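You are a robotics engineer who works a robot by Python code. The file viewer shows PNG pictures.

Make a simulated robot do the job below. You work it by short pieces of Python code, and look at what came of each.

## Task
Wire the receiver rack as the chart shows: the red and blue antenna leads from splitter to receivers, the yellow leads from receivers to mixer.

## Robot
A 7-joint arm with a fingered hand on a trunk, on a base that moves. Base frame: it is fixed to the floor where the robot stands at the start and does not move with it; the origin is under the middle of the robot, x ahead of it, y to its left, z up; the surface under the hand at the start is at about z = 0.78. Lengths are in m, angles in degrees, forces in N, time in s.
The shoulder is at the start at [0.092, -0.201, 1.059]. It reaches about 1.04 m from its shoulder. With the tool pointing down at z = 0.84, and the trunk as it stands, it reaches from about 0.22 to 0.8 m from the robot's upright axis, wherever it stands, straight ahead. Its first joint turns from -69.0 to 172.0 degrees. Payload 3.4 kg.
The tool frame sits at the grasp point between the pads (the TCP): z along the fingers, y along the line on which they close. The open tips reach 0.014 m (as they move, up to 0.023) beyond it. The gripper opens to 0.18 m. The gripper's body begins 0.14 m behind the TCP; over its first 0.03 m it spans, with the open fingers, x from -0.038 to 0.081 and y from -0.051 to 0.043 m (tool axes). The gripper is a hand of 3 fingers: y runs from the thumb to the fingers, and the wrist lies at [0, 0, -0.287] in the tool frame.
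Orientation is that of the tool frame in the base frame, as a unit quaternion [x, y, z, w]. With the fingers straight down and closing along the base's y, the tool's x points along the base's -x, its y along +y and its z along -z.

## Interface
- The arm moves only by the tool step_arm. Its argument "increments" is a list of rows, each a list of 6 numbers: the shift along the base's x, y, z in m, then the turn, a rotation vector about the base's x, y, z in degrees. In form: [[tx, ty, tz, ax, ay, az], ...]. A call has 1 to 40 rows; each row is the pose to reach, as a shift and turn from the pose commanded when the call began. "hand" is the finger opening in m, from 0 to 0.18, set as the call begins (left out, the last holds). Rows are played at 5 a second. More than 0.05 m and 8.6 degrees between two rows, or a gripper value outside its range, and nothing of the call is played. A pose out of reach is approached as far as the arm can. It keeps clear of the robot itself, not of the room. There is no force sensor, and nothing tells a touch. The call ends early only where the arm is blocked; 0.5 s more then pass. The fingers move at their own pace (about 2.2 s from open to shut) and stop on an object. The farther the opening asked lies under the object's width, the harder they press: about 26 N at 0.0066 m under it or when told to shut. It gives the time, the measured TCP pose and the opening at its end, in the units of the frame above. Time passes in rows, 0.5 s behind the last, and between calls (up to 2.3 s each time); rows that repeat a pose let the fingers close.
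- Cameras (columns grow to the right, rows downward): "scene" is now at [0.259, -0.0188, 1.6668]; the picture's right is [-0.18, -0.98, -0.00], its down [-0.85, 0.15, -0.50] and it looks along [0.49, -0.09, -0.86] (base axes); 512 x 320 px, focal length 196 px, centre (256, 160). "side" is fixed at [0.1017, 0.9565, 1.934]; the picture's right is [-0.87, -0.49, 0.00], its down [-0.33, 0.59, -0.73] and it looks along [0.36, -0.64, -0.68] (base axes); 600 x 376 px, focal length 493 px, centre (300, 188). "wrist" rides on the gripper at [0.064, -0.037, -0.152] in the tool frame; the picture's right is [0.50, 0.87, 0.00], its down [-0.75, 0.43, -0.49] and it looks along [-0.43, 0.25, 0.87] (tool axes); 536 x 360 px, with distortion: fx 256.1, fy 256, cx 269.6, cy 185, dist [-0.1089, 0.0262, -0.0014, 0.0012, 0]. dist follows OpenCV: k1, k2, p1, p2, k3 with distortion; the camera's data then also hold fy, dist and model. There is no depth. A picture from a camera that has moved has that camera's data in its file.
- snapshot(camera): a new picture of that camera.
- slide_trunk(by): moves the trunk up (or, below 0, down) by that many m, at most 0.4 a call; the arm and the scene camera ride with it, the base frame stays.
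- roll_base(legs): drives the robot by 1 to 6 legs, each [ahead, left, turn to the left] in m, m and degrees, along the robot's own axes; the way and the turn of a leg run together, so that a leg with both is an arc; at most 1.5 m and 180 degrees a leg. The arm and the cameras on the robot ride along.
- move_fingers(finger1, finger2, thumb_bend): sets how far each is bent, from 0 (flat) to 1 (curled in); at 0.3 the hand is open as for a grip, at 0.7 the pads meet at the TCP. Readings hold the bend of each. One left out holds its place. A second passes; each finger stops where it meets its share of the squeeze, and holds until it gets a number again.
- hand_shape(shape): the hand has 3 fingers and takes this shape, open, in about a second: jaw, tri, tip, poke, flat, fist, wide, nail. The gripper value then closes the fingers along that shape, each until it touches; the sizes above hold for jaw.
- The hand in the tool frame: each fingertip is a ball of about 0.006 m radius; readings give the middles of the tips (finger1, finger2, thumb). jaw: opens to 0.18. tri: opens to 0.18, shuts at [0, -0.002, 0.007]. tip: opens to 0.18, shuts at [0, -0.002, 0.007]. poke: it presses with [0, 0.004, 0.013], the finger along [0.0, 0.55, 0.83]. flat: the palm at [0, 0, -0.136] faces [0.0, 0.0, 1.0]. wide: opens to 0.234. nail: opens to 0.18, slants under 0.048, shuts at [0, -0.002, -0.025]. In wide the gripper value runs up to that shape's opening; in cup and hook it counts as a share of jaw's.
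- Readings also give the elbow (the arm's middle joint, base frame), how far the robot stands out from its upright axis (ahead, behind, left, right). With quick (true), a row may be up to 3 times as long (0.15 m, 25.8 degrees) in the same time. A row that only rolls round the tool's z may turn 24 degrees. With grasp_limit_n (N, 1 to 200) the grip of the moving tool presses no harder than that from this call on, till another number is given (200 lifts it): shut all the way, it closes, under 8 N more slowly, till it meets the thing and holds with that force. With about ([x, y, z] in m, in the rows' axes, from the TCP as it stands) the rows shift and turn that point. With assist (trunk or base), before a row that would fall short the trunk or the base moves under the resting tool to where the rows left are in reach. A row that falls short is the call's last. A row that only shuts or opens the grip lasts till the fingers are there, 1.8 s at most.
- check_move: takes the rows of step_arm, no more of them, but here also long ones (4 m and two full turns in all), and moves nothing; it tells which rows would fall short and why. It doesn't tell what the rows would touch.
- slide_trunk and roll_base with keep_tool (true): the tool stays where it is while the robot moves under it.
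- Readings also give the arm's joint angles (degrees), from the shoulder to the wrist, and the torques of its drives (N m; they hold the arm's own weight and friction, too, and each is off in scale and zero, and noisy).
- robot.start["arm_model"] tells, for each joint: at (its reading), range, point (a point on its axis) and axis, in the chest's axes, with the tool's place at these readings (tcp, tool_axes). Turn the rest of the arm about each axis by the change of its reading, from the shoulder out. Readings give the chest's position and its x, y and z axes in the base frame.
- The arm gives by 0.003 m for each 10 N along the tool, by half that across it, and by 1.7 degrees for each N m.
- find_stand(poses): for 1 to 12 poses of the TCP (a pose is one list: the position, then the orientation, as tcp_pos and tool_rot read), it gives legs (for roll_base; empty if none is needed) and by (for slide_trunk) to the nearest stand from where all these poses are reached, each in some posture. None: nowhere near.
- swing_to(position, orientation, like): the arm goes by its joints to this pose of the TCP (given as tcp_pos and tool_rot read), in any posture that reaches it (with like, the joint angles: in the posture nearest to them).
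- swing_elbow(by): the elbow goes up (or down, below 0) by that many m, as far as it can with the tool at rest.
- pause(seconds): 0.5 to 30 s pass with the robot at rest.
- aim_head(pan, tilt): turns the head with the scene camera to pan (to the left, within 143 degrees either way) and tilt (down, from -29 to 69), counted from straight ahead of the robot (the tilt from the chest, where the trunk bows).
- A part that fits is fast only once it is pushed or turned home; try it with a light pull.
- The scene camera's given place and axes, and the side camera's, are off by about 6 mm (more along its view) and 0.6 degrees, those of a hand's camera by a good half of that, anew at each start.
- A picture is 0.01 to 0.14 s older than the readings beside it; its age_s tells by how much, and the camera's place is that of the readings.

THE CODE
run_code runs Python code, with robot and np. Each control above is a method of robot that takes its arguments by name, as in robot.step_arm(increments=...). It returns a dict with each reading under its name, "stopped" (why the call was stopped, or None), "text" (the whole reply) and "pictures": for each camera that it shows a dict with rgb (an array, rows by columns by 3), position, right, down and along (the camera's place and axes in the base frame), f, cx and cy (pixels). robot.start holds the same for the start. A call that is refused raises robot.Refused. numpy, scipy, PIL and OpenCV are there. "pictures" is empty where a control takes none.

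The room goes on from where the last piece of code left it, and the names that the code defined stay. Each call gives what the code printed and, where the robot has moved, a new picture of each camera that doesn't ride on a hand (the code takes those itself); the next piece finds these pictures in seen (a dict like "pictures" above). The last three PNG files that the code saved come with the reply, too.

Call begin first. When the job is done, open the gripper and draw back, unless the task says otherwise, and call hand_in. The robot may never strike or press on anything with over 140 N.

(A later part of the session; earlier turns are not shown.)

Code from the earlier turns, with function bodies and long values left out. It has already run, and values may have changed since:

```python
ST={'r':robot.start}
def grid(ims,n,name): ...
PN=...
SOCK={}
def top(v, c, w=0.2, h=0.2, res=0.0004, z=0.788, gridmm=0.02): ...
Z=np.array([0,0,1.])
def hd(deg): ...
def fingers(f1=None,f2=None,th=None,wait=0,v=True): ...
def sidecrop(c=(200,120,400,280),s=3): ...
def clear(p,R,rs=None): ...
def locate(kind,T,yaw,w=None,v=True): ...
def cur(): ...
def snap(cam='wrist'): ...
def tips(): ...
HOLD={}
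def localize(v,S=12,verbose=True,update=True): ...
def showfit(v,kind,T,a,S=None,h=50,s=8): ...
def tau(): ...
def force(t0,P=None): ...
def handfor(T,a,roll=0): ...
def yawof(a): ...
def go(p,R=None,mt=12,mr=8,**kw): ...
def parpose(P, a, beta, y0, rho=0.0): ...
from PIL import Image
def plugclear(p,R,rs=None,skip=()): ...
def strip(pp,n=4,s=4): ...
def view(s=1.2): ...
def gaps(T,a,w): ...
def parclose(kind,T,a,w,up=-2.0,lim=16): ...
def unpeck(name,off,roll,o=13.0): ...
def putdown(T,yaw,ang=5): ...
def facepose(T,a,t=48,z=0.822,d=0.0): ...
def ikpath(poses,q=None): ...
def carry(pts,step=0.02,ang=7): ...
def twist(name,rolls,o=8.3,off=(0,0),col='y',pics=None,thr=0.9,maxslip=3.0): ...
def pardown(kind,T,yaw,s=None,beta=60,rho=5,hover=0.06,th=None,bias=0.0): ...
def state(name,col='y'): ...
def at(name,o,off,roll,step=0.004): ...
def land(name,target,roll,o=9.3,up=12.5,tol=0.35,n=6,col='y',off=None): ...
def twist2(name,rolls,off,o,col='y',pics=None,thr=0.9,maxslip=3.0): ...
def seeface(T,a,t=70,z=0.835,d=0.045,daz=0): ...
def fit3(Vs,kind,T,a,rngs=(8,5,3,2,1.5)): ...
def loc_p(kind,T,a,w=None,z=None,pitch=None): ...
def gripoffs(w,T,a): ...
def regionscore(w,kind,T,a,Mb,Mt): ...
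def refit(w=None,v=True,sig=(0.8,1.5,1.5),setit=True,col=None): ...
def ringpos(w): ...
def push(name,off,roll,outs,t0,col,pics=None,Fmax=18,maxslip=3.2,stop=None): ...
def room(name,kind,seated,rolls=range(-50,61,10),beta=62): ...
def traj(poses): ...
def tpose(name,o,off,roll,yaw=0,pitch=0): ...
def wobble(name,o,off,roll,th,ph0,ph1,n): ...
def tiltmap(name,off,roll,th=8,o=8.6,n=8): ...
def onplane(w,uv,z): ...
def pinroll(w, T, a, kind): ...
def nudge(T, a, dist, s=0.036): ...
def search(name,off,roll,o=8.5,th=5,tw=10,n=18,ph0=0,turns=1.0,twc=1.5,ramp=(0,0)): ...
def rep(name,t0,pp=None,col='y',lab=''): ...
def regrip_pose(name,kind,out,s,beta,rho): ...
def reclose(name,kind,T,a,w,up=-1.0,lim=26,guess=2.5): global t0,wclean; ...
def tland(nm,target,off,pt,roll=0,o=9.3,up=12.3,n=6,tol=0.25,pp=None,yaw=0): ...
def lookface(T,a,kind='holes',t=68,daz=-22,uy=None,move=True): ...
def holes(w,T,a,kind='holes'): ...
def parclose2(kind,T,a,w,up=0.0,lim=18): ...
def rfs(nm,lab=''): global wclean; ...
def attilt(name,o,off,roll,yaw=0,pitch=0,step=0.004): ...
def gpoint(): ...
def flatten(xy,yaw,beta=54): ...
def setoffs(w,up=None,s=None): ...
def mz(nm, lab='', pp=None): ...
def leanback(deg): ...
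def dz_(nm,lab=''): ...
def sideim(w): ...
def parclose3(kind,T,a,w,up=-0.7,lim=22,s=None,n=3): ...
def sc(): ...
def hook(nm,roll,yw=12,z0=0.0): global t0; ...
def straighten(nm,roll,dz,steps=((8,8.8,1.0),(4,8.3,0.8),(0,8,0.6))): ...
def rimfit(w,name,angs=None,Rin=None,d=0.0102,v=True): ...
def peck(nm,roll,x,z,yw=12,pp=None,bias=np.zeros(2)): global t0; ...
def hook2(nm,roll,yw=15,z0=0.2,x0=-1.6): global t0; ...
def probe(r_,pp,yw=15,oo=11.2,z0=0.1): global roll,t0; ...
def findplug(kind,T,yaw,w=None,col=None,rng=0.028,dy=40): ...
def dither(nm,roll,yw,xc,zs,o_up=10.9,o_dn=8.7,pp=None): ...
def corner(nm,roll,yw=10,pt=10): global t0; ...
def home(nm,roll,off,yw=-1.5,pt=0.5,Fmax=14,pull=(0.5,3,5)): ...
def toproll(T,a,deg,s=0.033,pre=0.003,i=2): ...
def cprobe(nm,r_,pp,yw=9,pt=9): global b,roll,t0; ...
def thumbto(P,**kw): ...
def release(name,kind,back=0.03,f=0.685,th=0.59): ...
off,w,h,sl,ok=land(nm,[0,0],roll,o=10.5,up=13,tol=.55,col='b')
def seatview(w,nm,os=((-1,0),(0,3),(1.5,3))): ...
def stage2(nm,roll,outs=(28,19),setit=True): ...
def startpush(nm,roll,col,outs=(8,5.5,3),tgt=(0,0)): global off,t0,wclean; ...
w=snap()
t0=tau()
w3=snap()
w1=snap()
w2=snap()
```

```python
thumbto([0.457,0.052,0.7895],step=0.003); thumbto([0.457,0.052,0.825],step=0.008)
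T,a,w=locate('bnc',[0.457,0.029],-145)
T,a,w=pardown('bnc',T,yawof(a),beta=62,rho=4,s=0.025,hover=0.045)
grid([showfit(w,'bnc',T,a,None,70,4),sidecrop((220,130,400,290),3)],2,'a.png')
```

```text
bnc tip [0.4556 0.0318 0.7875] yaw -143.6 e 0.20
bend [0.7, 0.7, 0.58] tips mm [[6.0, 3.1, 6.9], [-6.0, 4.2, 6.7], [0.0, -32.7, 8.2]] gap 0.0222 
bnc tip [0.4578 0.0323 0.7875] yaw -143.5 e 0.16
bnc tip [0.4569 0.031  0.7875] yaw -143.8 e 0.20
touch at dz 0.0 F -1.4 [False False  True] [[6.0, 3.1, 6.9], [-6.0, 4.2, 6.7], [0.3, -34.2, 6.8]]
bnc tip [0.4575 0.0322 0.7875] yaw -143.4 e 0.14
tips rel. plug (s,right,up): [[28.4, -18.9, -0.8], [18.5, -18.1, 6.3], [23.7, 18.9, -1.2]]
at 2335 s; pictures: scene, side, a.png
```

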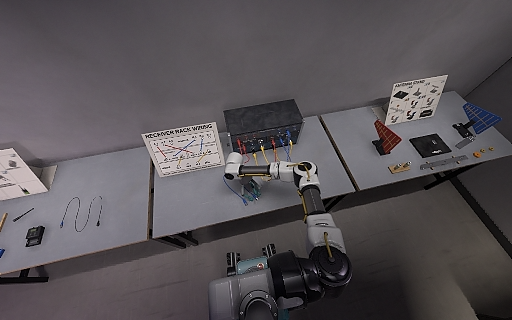

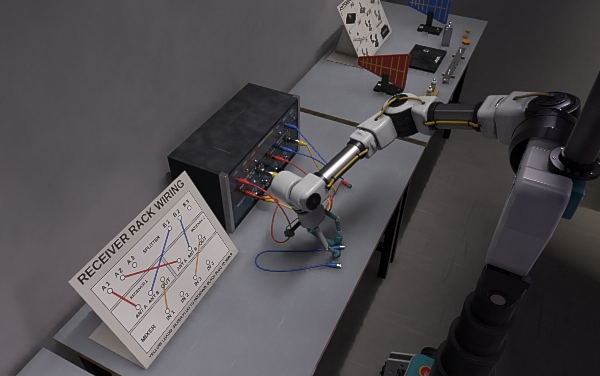

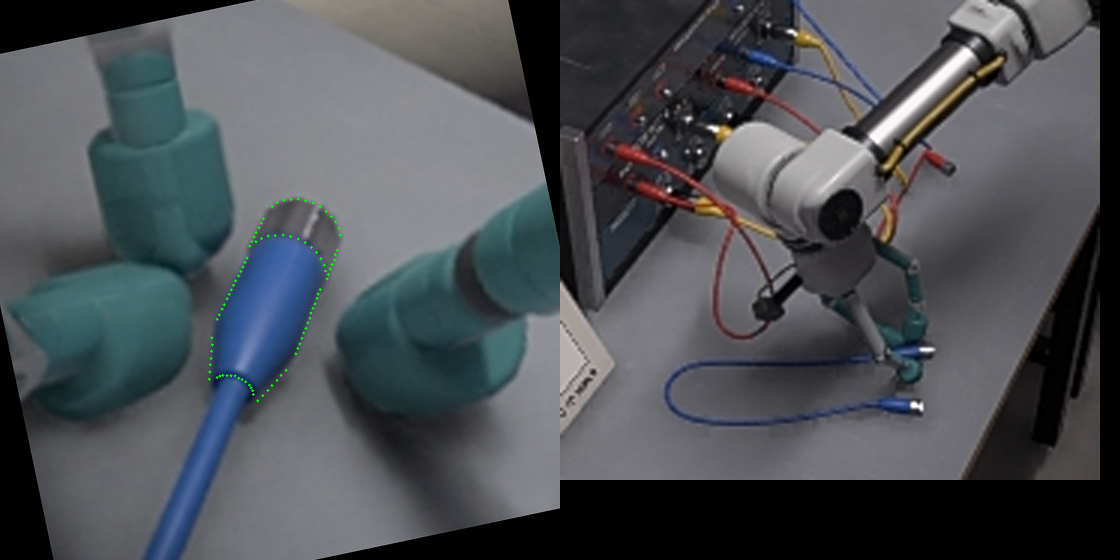

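```python
T,a,w=parclose3('bnc',T,a,w,up=-0.3,lim=20,s=24.5,n=2)
Image.fromarray(showfit(w,'bnc',T,a,None,60,6)).save('a.png'); wpick=w; H0=(HOLD['T'].copy(),HOLD['a'].copy())
```

```text
tips rel. plug (s,right,up): [[28.4, -18.9, -0.8], [18.5, -18.1, 6.3], [23.7, 18.9, -1.2]]
shift right 5.3 up -0.5 fwd -0.9
tips rel. plug (s,right,up): [[30.4, -13.1, -0.3], [19.9, -13.1, 5.8], [24.9, 23.4, -0.4]]
shift right 0.2 up -0.9 fwd 0.5
tips rel. plug (s,right,up): [[28.5, -14.0, -1.0], [18.2, -14.2, 5.1], [22.8, 22.8, -1.1]]
[[3.1, 0.8, 6.8], [-4.0, 0.8, 6.8], [-0.5, -20.1, 5.6]]
bnc tip [0.4556 0.0333 0.7875] yaw -146.5 e 0.38
moved right -1.0
tips rel. plug (s,right,up): [[28.5, -10.1, 0.5], [22.2, -10.2, 3.8], [24.9, 10.8, 1.8]]
hold table [-21.7 -10.6  19.7] [-0.884 -0.047  0.466] offs [-0.3 -2.  25.1]
refit lat -0.4 up -2.0 s 25.2 dyaw -0.1 dpitch 0.5 | edge-vs-region 0.6 [-21.9 -10.5  19.6] [-0.888 -0.045  0.458]
at 2339 s; pictures: scene, side, a.png
```

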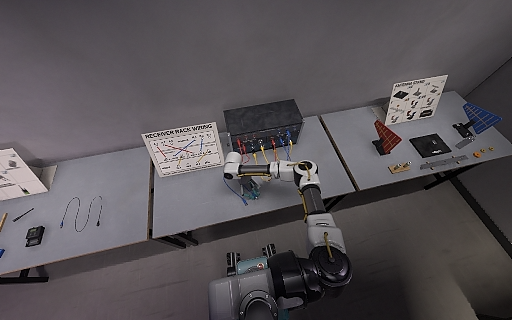

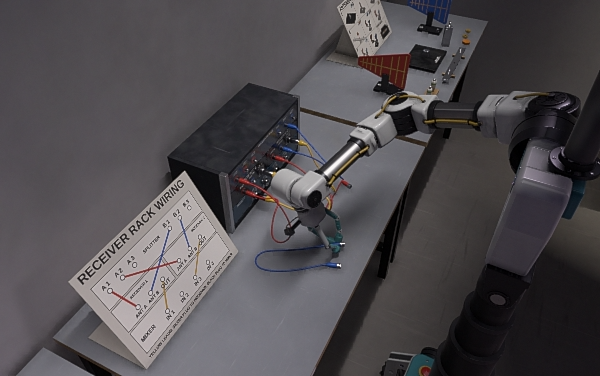

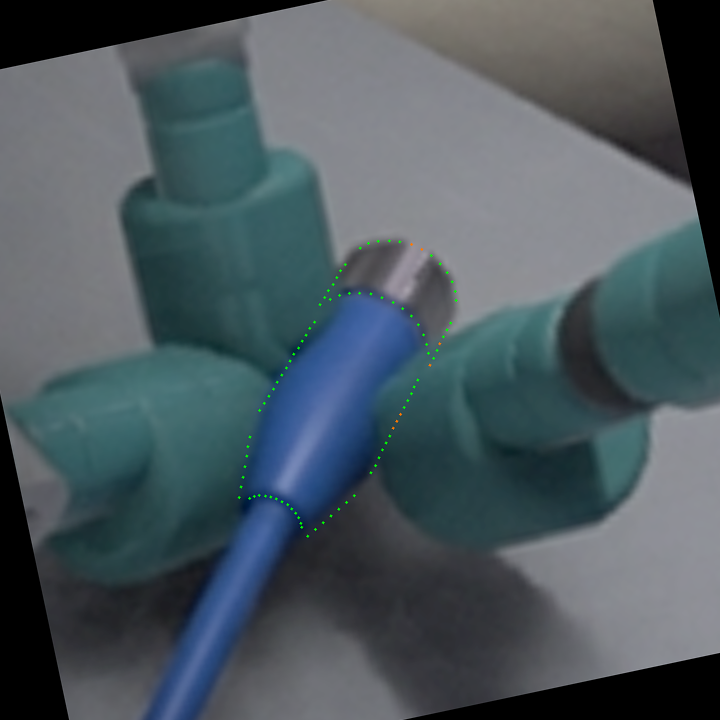

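```python
carry([([0.48,0.03,0.825],-135),([0.46,-0.04,0.835],-115),([0.455,-0.12,0.85],-95)],step=0.012,ang=5)
T,a,w=refit(sig=(0.5,0.25,0.4),setit=False)
grid([showfit(w,'bnc',T,a,None,60,4),sidecrop((220,130,420,300),4)],2,'a.png')
```

```text
refit lat -0.5 up -2.1 s 25.1 dyaw 0.7 dpitch 0.5 | edge-vs-region 1.1 [-21.9 -10.5  19.6] [-0.888 -0.045  0.458]
at 2344 s; pictures: scene, side, a.png
```

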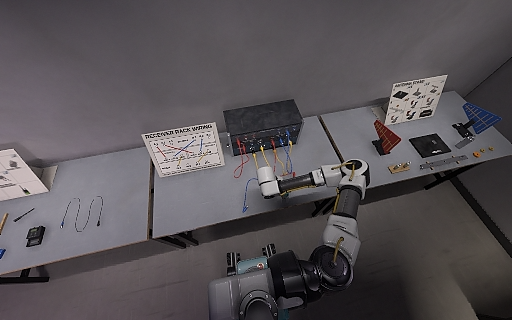

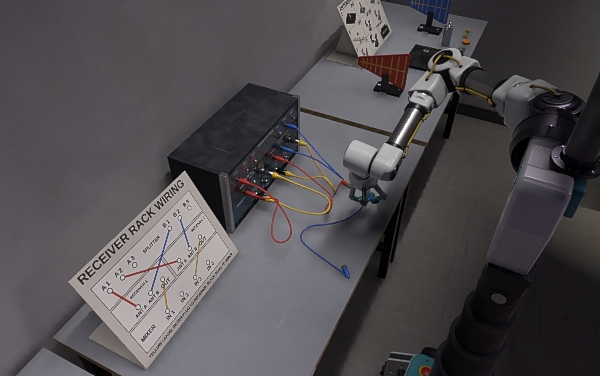

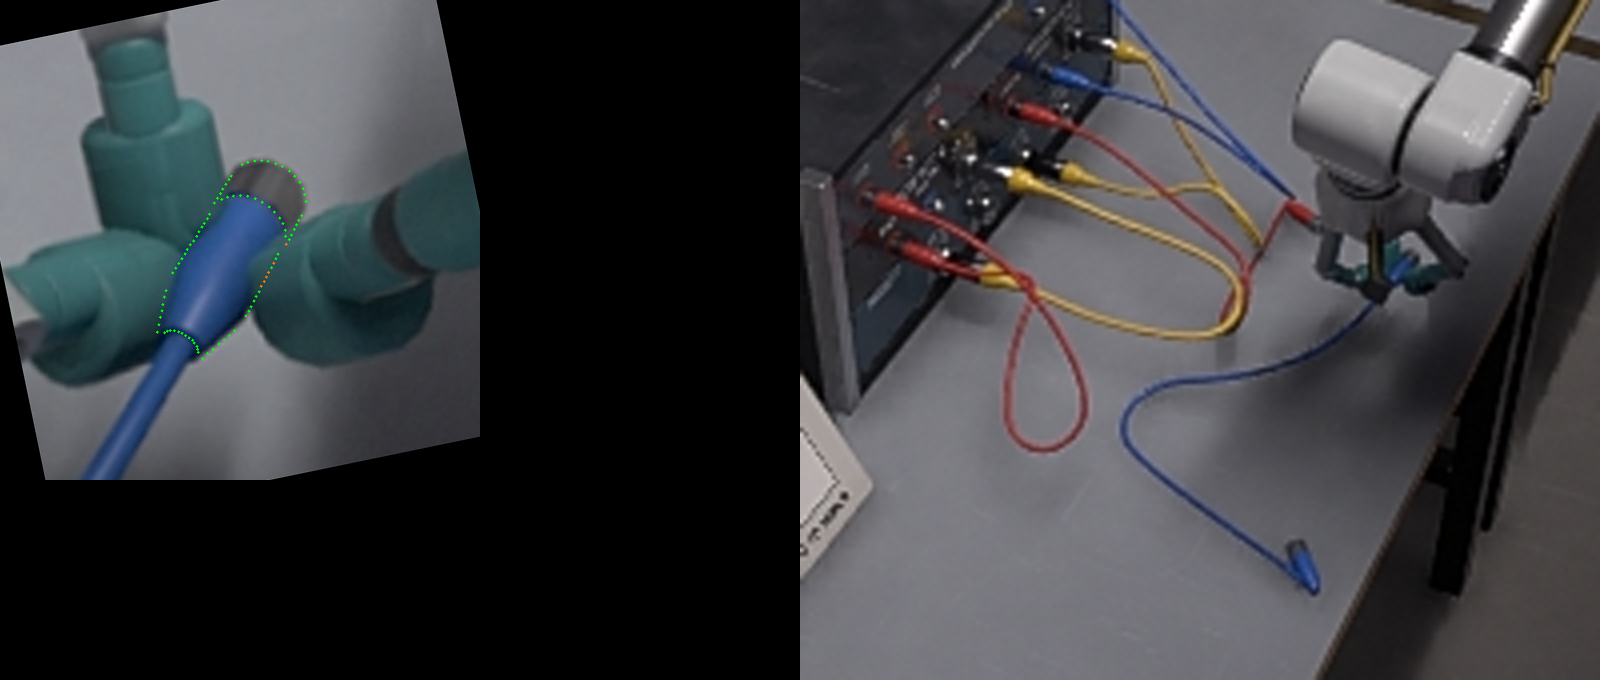

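```python
carry([([0.47,-0.20,0.86],-85)],step=0.012,ang=5); i0=sidecrop((220,130,420,300),3)
carry([([0.48,-0.26,0.88],-80)],step=0.012,ang=5)
grid([i0,sidecrop((220,130,420,300),3)],2,'a.png')
```

```text
at 2348 s; pictures: scene, side, a.png
```

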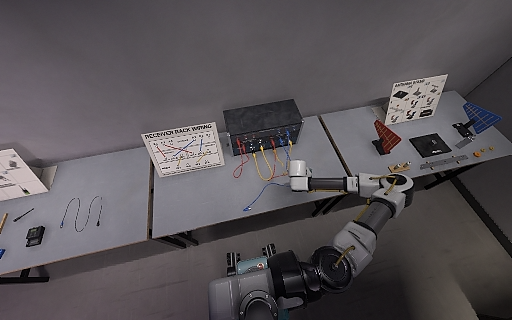

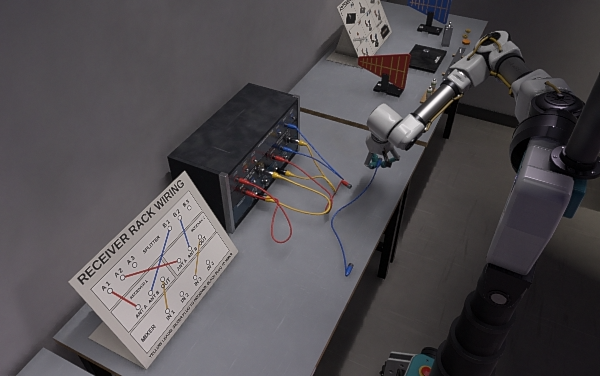

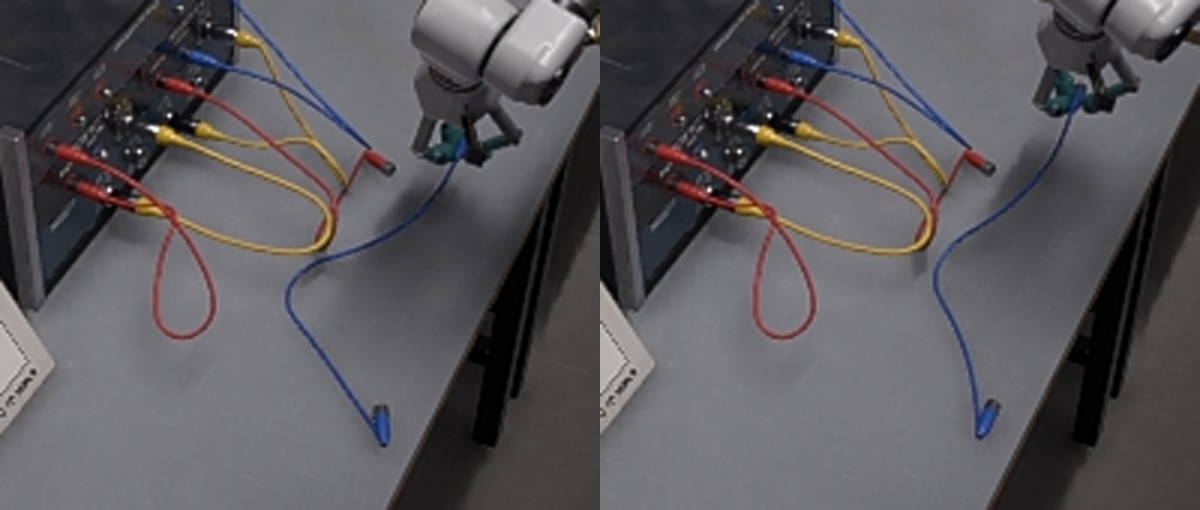

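```python
carry([([0.54,-0.26,0.98],-65),([0.61,-0.22,1.05],-45)],step=0.012,ang=5); i0=sidecrop((220,90,420,300),3)
carry([([0.67,-0.11,1.07],-15)],step=0.012,ang=5); i1=sidecrop((220,90,420,300),3)
T,a,w=refit(sig=(0.5,0.25,0.4),setit=False)
grid([i0,i1,showfit(w,'bnc',T,a,None,60,4)],3,'a.png'); print(ST['r']['joint angles'])
```

```text
refit lat -0.4 up -2.2 s 25.0 dyaw 0.8 dpitch 2.3 | edge-vs-region 0.6 [-21.9 -10.5  19.6] [-0.888 -0.045  0.458]
[102.4, 51.9, -106.9, 115.4, 66.2, -71.0, -7.4]
at 2356 s; pictures: scene, side, a.png
```

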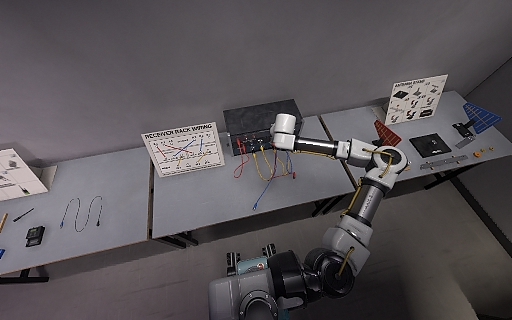

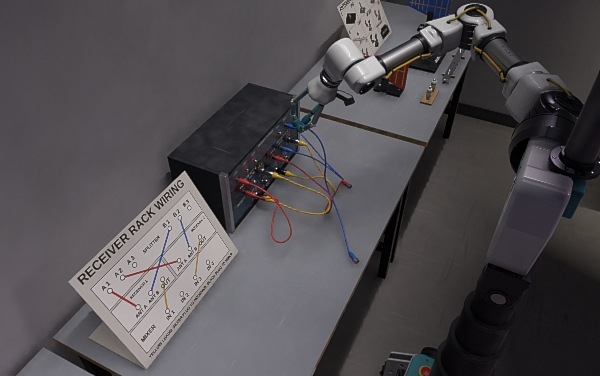

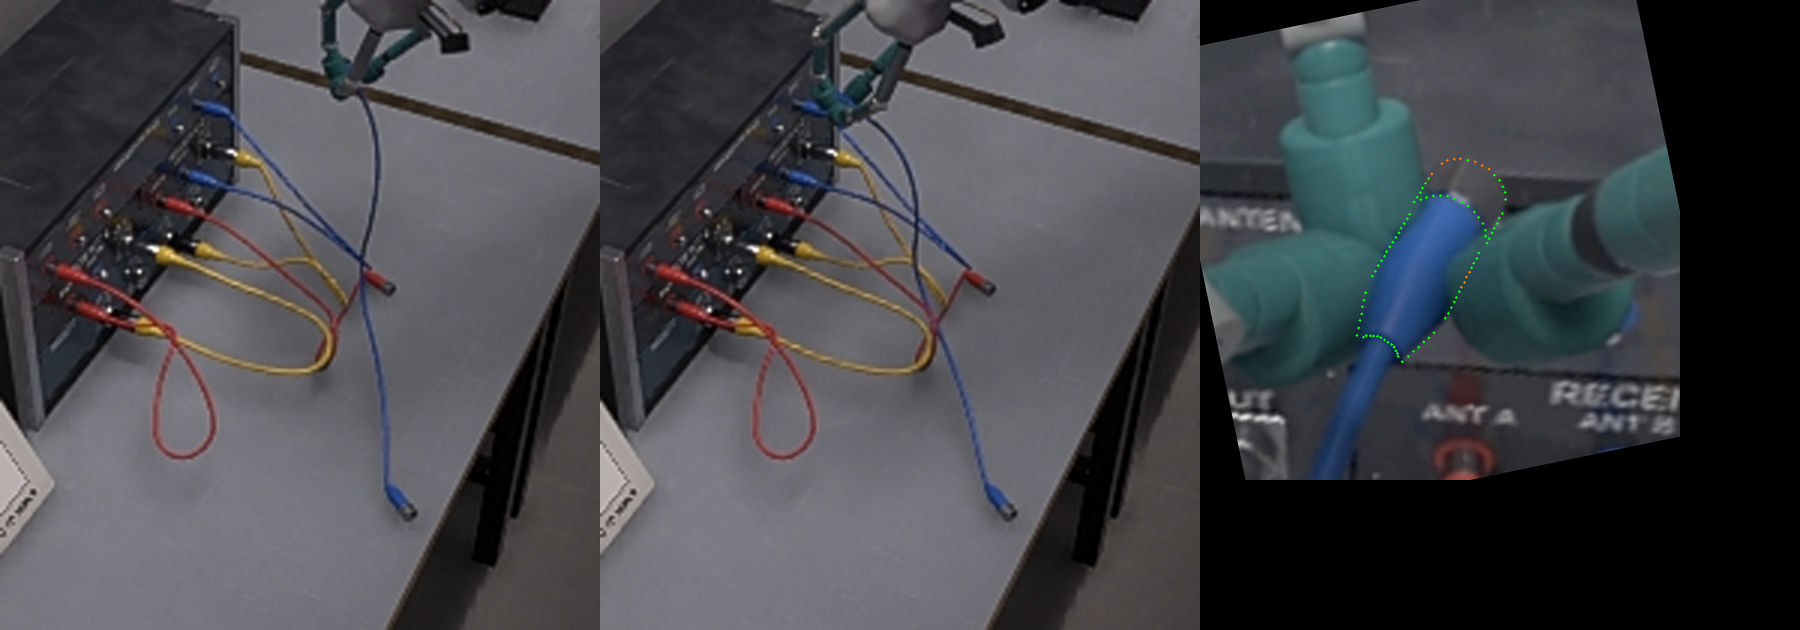

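```python
refit(w,sig=(0.5,0.25,0.4))
carry([([0.69,-0.04,1.03],0)],step=0.012,ang=5); i0=sidecrop((220,90,420,300),3)
carry([([0.69,-0.005,0.97],2.6)],step=0.012,ang=5); i1=sidecrop((220,90,420,300),3)
w=localize(snap(),S=25)
grid([i0,i1,view(1.2)],3,'a.png'); print(ST['r']['joint angles'])
nm='R1B'
for roll in (-15,-10,-5,0,5):
    for o in (0.06,0.03,-0.001):
        p,R=handfor(SOCK[nm]-PN*o,PN,roll); c=plugclear(p,R); print(roll,o,{k:c[k] for k in ('R1A','A1','R1O','IN1')},clear(p,R)['rack'])
```

```text
refit lat -0.4 up -2.2 s 25.0 dyaw 0.8 dpitch 2.3 | edge-vs-region 0.6 [-22.2 -10.8  18.7] [-0.905 -0.057  0.422]
labels 12 dp [ 0.4 -0.4 -0.6] dr [0.1  0.01 0.03] rms 0.04
[91.6, 40.8, -107.2, 106.7, 62.7, -59.7, -19.2]
-15 0.06 {'R1A': (np.float64(30.5), 13), 'A1': (np.float64(34.6), 17), 'R1O': (np.float64(21.8), 24), 'IN1': (np.float64(50.2), 1)} (np.float64(65.3), 13)
-15 0.03 {'R1A': (np.float64(17.6), 13), 'A1': (np.float64(19.2), 17), 'R1O': (np.float64(16.8), 24), 'IN1': (np.float64(44.3), 1)} (np.float64(35.3), 13)
-15 -0.001 {'R1A': (np.float64(17.5), 13), 'A1': (np.float64(18.4), 17), 'R1O': (np.float64(16.8), 24), 'IN1': (np.float64(44.3), 1)} (np.float64(4.3), 13)
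-10 0.06 {'R1A': (np.float64(31.7), 13), 'A1': (np.float64(40.4), 17), 'R1O': (np.float64(20.2), 24), 'IN1': (np.float64(51.3), 1)} (np.float64(65.3), 13)
-10 0.03 {'R1A': (np.float64(19.2), 13), 'A1': (np.float64(27.1), 17), 'R1O': (np.float64(15.1), 24), 'IN1': (np.float64(45.6), 1)} (np.float64(35.3), 13)
-10 -0.001 {'R1A': (np.float64(19.1), 13), 'A1': (np.float64(26.5), 17), 'R1O': (np.float64(15.1), 24), 'IN1': (np.float64(45.6), 1)} (np.float64(4.3), 13)
-5 0.06 {'R1A': (np.float64(33.0), 13), 'A1': (np.float64(46.9), 17), 'R1O': (np.float64(18.9), 24), 'IN1': (np.float64(51.6), 22)} (np.float64(65.3), 13)
-5 0.03 {'R1A': (np.float64(21.0), 13), 'A1': (np.float64(35.3), 17), 'R1O': (np.float64(13.5), 24), 'IN1': (np.float64(46.8), 1)} (np.float64(35.3), 13)
-5 -0.001 {'R1A': (np.float64(20.0), 2), 'A1': (np.float64(34.8), 17), 'R1O': (np.float64(13.5), 24), 'IN1': (np.float64(46.8), 1)} (np.float64(4.3), 13)
0 0.06 {'R1A': (np.float64(34.5), 13), 'A1': (np.float64(53.1), 16), 'R1O': (np.float64(17.7), 24), 'IN1': (np.float64(50.7), 22)} (np.float64(65.3), 13)
0 0.03 {'R1A': (np.float64(22.8), 13), 'A1': (np.float64(43.6), 17), 'R1O': (np.float64(12.1), 24), 'IN1': (np.float64(47.9), 1)} (np.float64(35.3), 13)
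0 -0.001 {'R1A': (np.float64(20.4), 2), 'A1': (np.float64(43.1), 17), 'R1O': (np.float64(12.1), 24), 'IN1': (np.float64(47.9), 1)} (np.float64(4.3), 13)
5 0.06 {'R1A': (np.float64(36.0), 13), 'A1': (np.float64(58.8), 16), 'R1O': (np.float64(16.8), 24), 'IN1': (np.float64(49.8), 22)} (np.float64(65.3), 13)
5 0.03 {'R1A': (np.float64(24.7), 13), 'A1': (np.float64(50.3), 16), 'R1O': (np.float64(10.3), 25), 'IN1': (np.float64(47.5), 23)} (np.float64(35.3), 13)
5 -0.001 {'R1A': (np.float64(21.0), 2), 'A1': (np.float64(50.1), 16), 'R1O': (np.float64(10.3), 25), 'IN1': (np.float64(47.5), 23)} (np.float64(4.3), 13)
at 2360 s; pictures: scene, side, a.png
```

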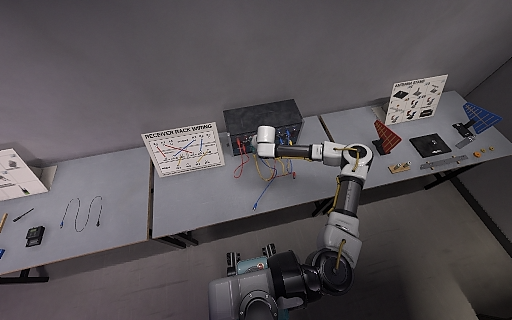

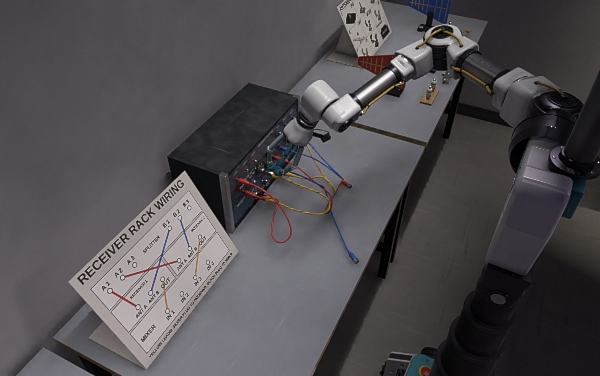

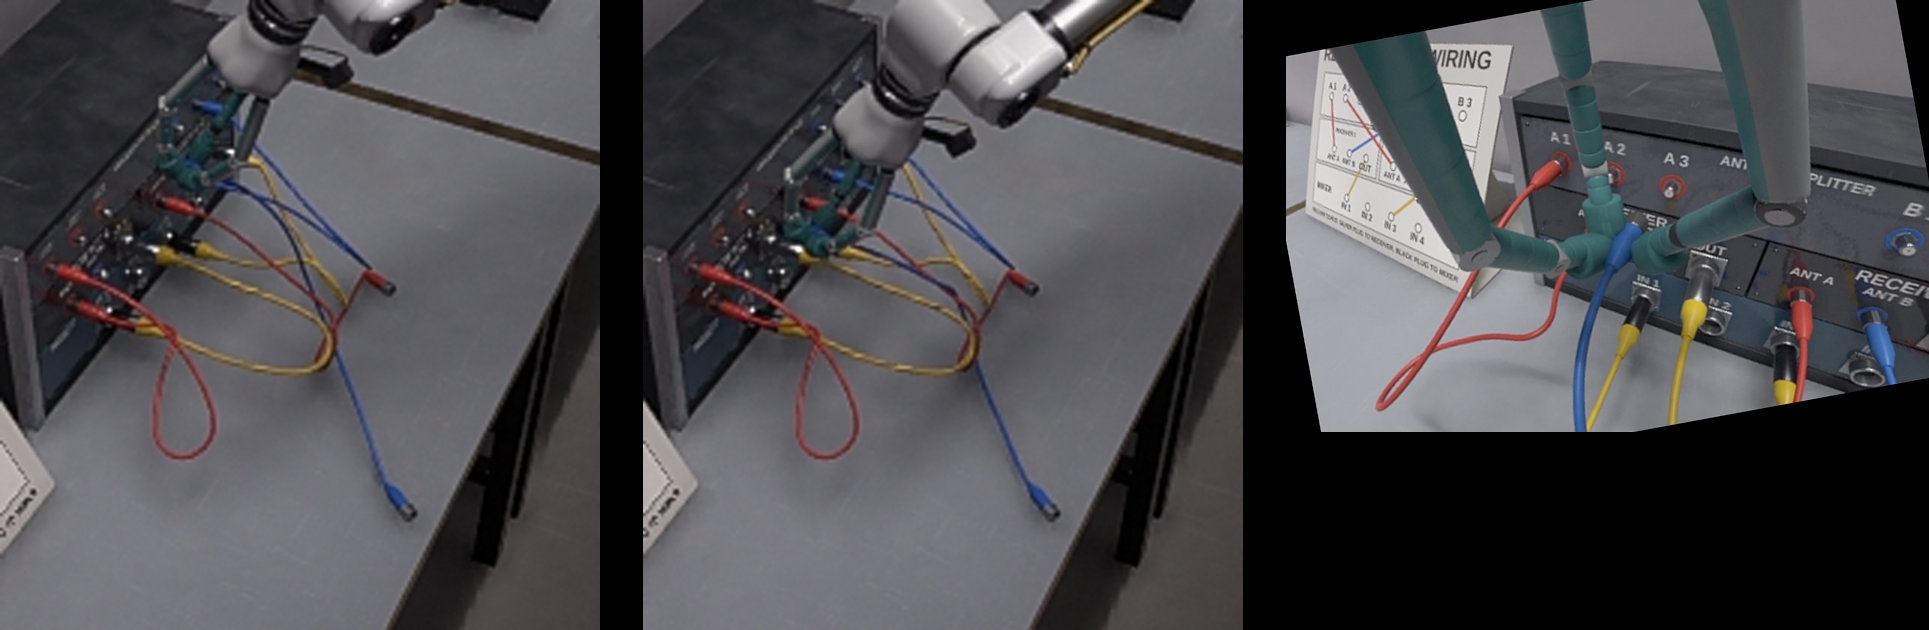

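```python
roll=-8
p,R=handfor(SOCK[nm]-PN*0.045+Z*0.025,PN,roll); print(plugclear(p,R)); go(p,R,step=0.01,ang=4,v=False)
w=localize(snap(),S=25)
stage2(nm,roll)
Image.fromarray(sidecrop((220,90,420,300),4)).save('c.png')
```

```text
{'R1A': (np.float64(37.0), 12), 'A1': (np.float64(40.4), 15), 'IN1': (np.float64(71.2), 1), 'R1O': (np.float64(29.0), 24), 'IN3': (np.float64(137.5), 24), 'R2O': (np.float64(202.2), 25), 'R2B': (np.float64(155.5), 25), 'B2': (np.float64(174.5), 28), 'R2A': (np.float64(103.9), 24)}
labels 12 dp [-0.4  0.6 -0.4] dr [ 0.07  0.07 -0.21] rms 0.03
refit lat -0.5 up -2.2 s 25.0 dyaw -0.5 dpitch -0.4 | edge-vs-region 0.2 [-22.2 -10.8  18.7] [-0.905 -0.057  0.422]
[-22.1 -10.5  18.9] [-0.902 -0.05   0.429]
refit lat -0.6 up -2.3 s 24.7 dyaw 0.4 dpitch 0.5 | edge-vs-region 0.5 [-22.2 -10.8  18.7] [-0.905 -0.057  0.422]
[-22.  -10.8  18.5] [-0.909 -0.064  0.412]
[[3.1, 0.8, 6.8], [-4.0, 0.8, 6.8], [-0.5, -20.1, 5.6]]
at 2364 s; pictures: scene, side, a.png, c.png
```

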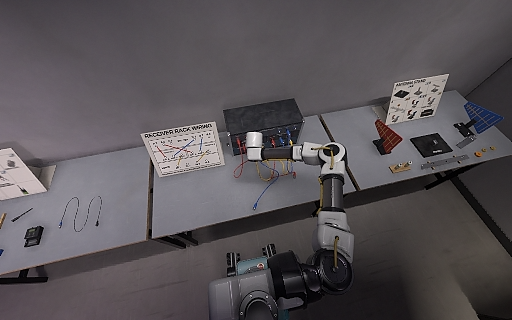

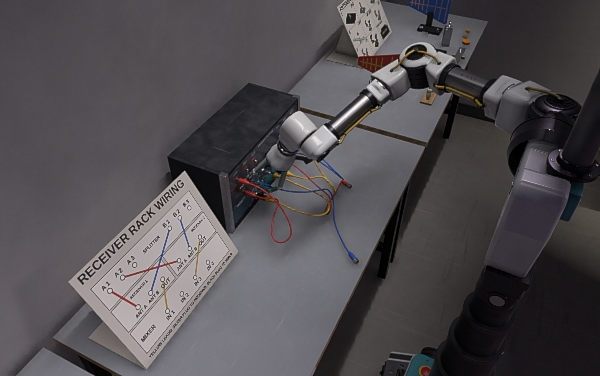

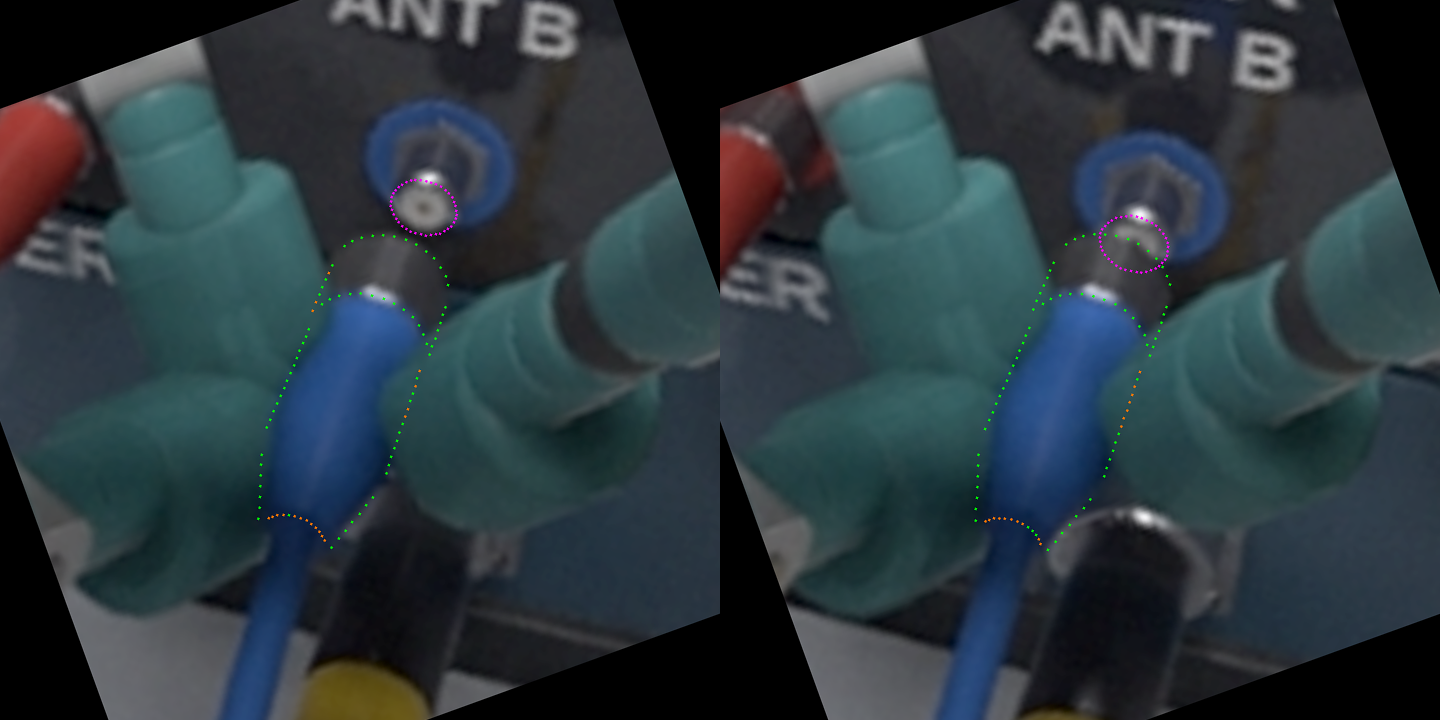

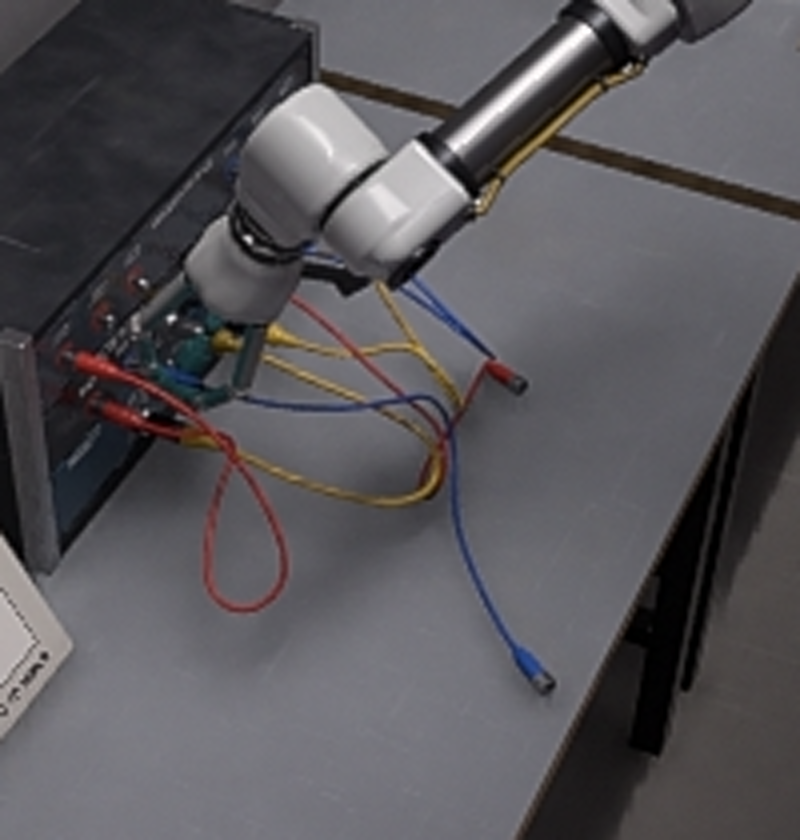

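```python
startpush(nm,roll,'b')
```

```text
land off [0. 0.] hand [10.1  0.5  0.1] slip [ 0.  -0.1]
True [ 0.7 -0.5 -0.5]
cmd 8.0 F [0.  0.5 1.7] hand [ 8.7  0.3 -0.4] slip [ 0.1 -0.1] out 8.7
cmd 5.5 F [ 2.9 -0.4  0.4] hand [ 6.9 -0.1 -0.4] slip [0.6 0.3] out 7.5
cmd 3.0 F [ 4.8 -0.4  1. ] hand [ 4.8  0.1 -0.3] slip [1.2 0.4] out 6.0
[[3.4, 1.1, 7.2], [-3.1, 1.1, 7.0], [0.0, -20.3, 5.3]]
at 2370 s; pictures: scene, side, a.png
```

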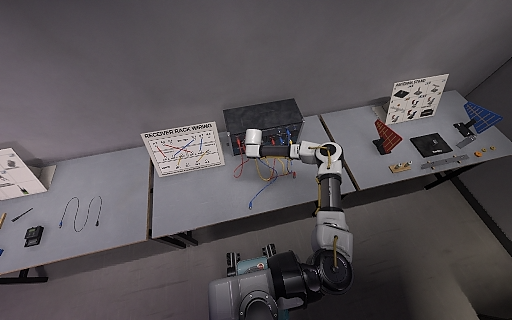

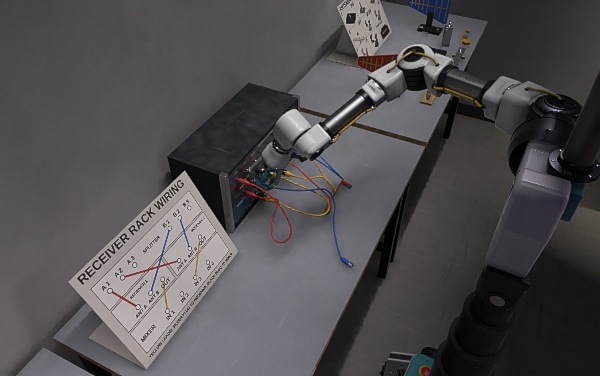

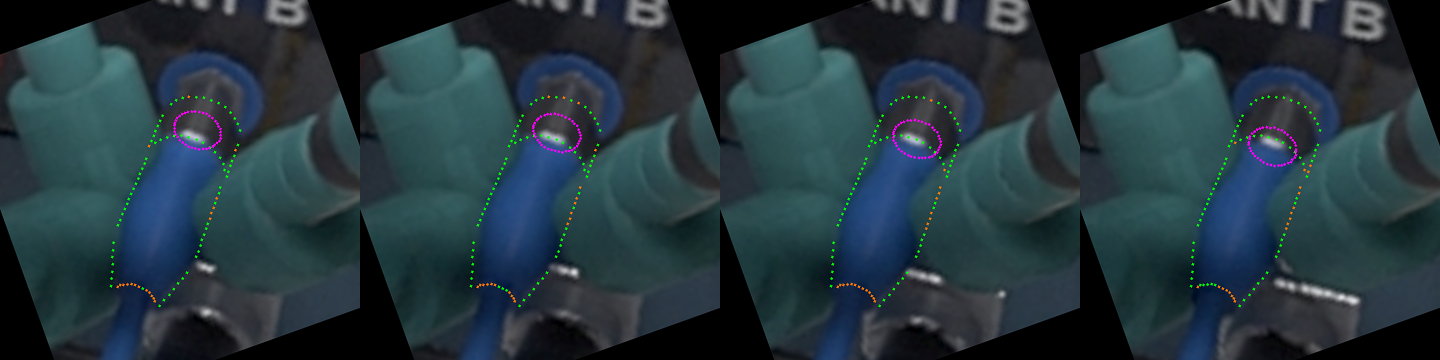

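```python
pp=[]
log=push(nm,off,roll,[0.5,-2,-4,-6,-8],t0,'b',pics=pp,Fmax=14); print(tips())
grid([showfit(w,'bnc',w['tcp']+w['R'].apply(HOLD['T']),w['R'].apply(HOLD['a']),SOCK[nm],50,4) for w in pp],3,'c.png')
```

```text
cmd 0.5 F [ 7.7 -0.7  0.3] hand [ 3.5  0.3 -0.6] slip [1.3 0.2] out 4.9
cmd -2.0 F [10.2 -1.   0. ] hand [ 2.4  0.6 -0.3] slip [ 2.5 -0.2] out 5.0
cmd -4.0 F [ 8.1 -0.8  0.4] hand [-0.9  0.7 -0.2] slip [ 1.9 -0.2] out 1.0
cmd -6.0 F [10.7 -0.   0.6] hand [-1.9  0.9 -0.2] slip [ 2.  -0.4] out 0.1
cmd -8.0 F [13.2 -0.9  0.8] hand [-2.1  0.8 -0.1] slip [ 2.5 -0.5] out 0.3
[[4.9, 0.5, 7.6], [-1.2, 1.8, 7.3], [-0.5, -20.2, 4.7]]
at 2373 s; pictures: scene, side, c.png
```

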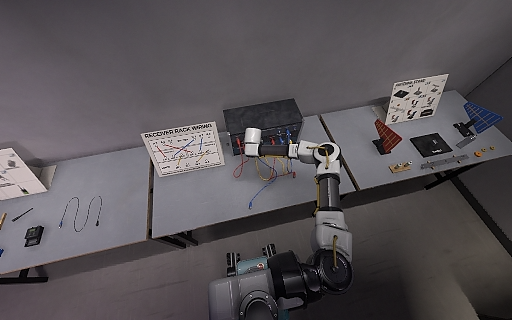

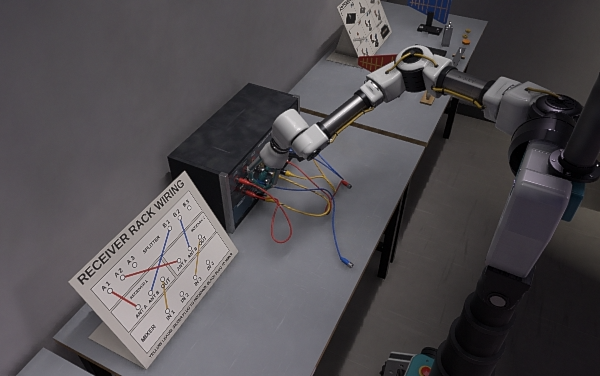

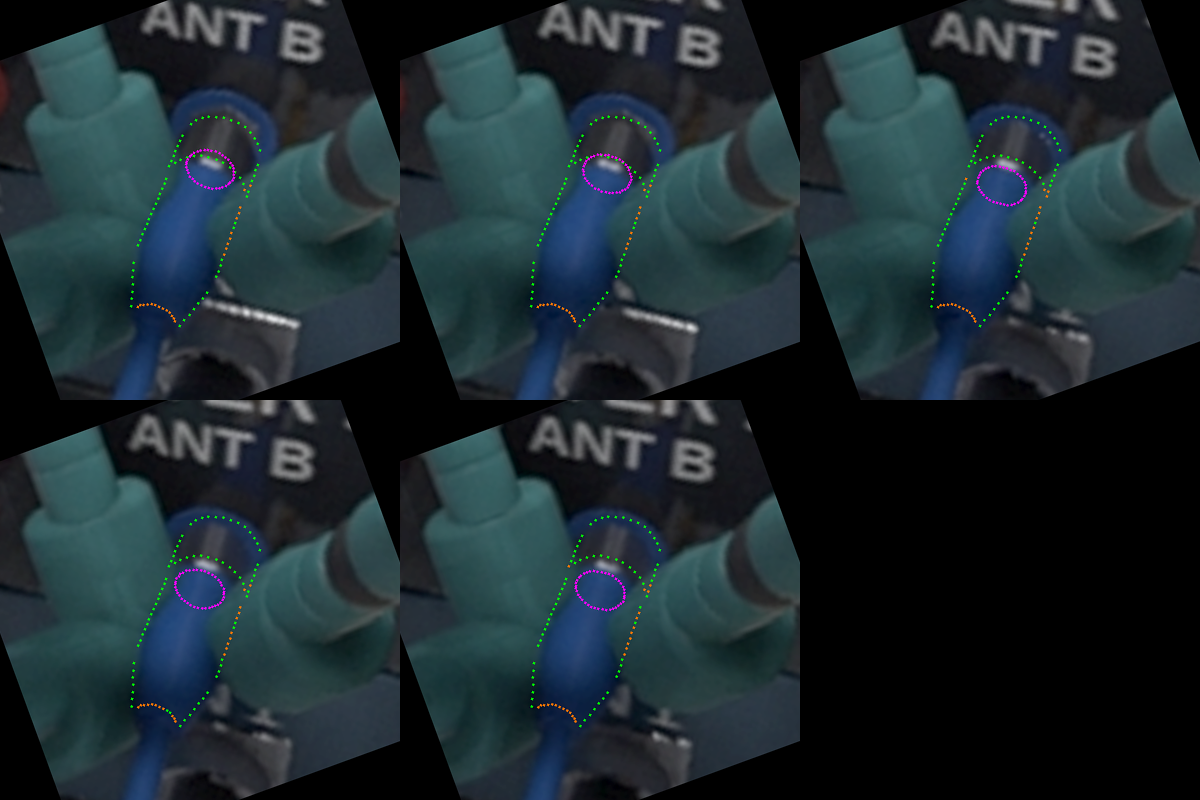

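```python
log=push(nm,off,roll,[-3,0,2],t0,'b',Fmax=20,maxslip=5,stop=lambda o,out,F:F<-3.5 or out>2)
log=push(nm,off,roll,[-3.5,-7.5,-1.2],t0,'b',Fmax=20,maxslip=5)
w=release(nm,'bnc'); seatview(w,nm)
```

```text
cmd -3.0 F [ 4.2 -0.3  1.3] hand [-1.6  0.7 -0.2] slip [ 2.4 -0.5] out 0.8
cmd 0.0 F [-0.5  0.1  0.1] hand [-0.6  0.2 -0.1] slip [ 0.7 -1. ] out 0.1
cmd 2.0 F [-4.3  0.6  1. ] hand [-0.1  0.2 -0.2] slip [ 0.2 -1.3] out 0.1
cmd -3.5 F [ 5.   0.1 -0.3] hand [-1.2  0.4  0. ] slip [ 1.4 -0.9] out 0.2
cmd -7.5 F [13.9  0.2 -2.1] hand [-2.2  0.5  0.1] slip [ 2.6 -1. ] out 0.4
cmd -1.2 F [ 0.2 -0.7  0.3] hand [-1.2  0.4  0. ] slip [ 1.5 -1.1] out 0.3
bend [0.68, 0.65, 0.59] tips mm [[8.7, 5.5, 6.1], [-11.9, 13.8, 9.0], [0.1, -27.3, 5.3]] gap 0.0181 
R1B depth-fit out -2.6 yaw 0.8 pitch 16.5 e 0.29
at 2382 s; pictures: scene, side, b.png
```

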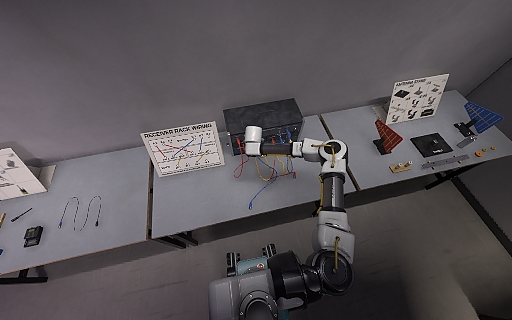

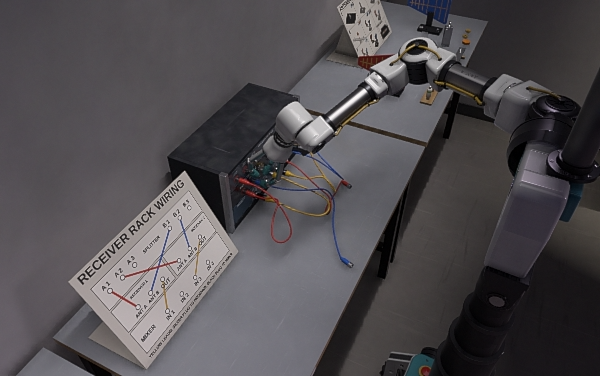

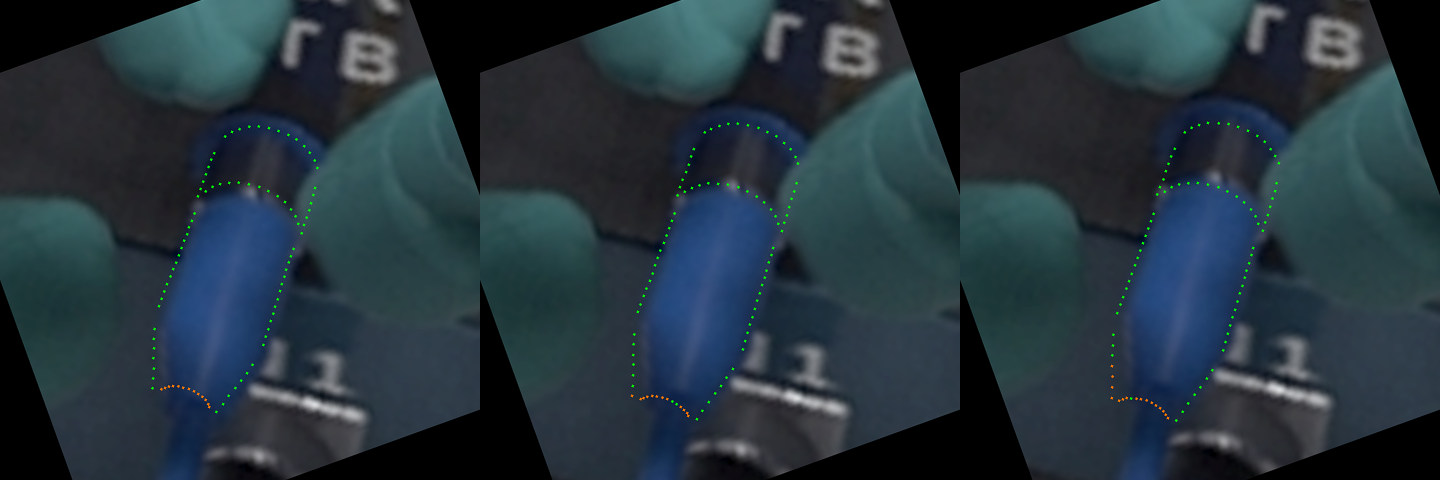

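```python
print(ST['r']['bend'],tips(),force(t0).round(1))
p,R=cur(); go(p+np.array([-0.03,0.0,0.05]),R,step=0.012,v=False)
go(*parpose([0.63,0.0,1.02],hd(0),68,0.0125,0),step=0.02,v=False)
go(*parpose([0.50,-0.03,1.0],hd(0),75,0.0125,5),step=0.025,v=False)
fingers(0.2,0.2,0.2,wait=0.6)
w=snap(); Image.fromarray(top(w,(0.56,-0.04),0.56,0.40,0.0005,gridmm=0.05)).save('a.png'); Image.fromarray(view(1.8)).save('b.png')
Image.fromarray(sidecrop((220,110,400,290),5)).save('c.png')
```

```text
[0.68, 0.69, 0.59] [[8.7, 5.5, 6.1], [-16.6, -8.0, 4.5], [0.1, -27.3, 5.3]] [-1.9  0.4  1.9]
bend [0.25, 0.29, 0.28] tips mm [[90.4, 52.1, 3.4], [-85.8, 49.2, 4.0], [0.1, -107.6, 2.1]] gap 0.1679
at 2389 s; pictures: scene, side, a.png, b.png, c.png
```

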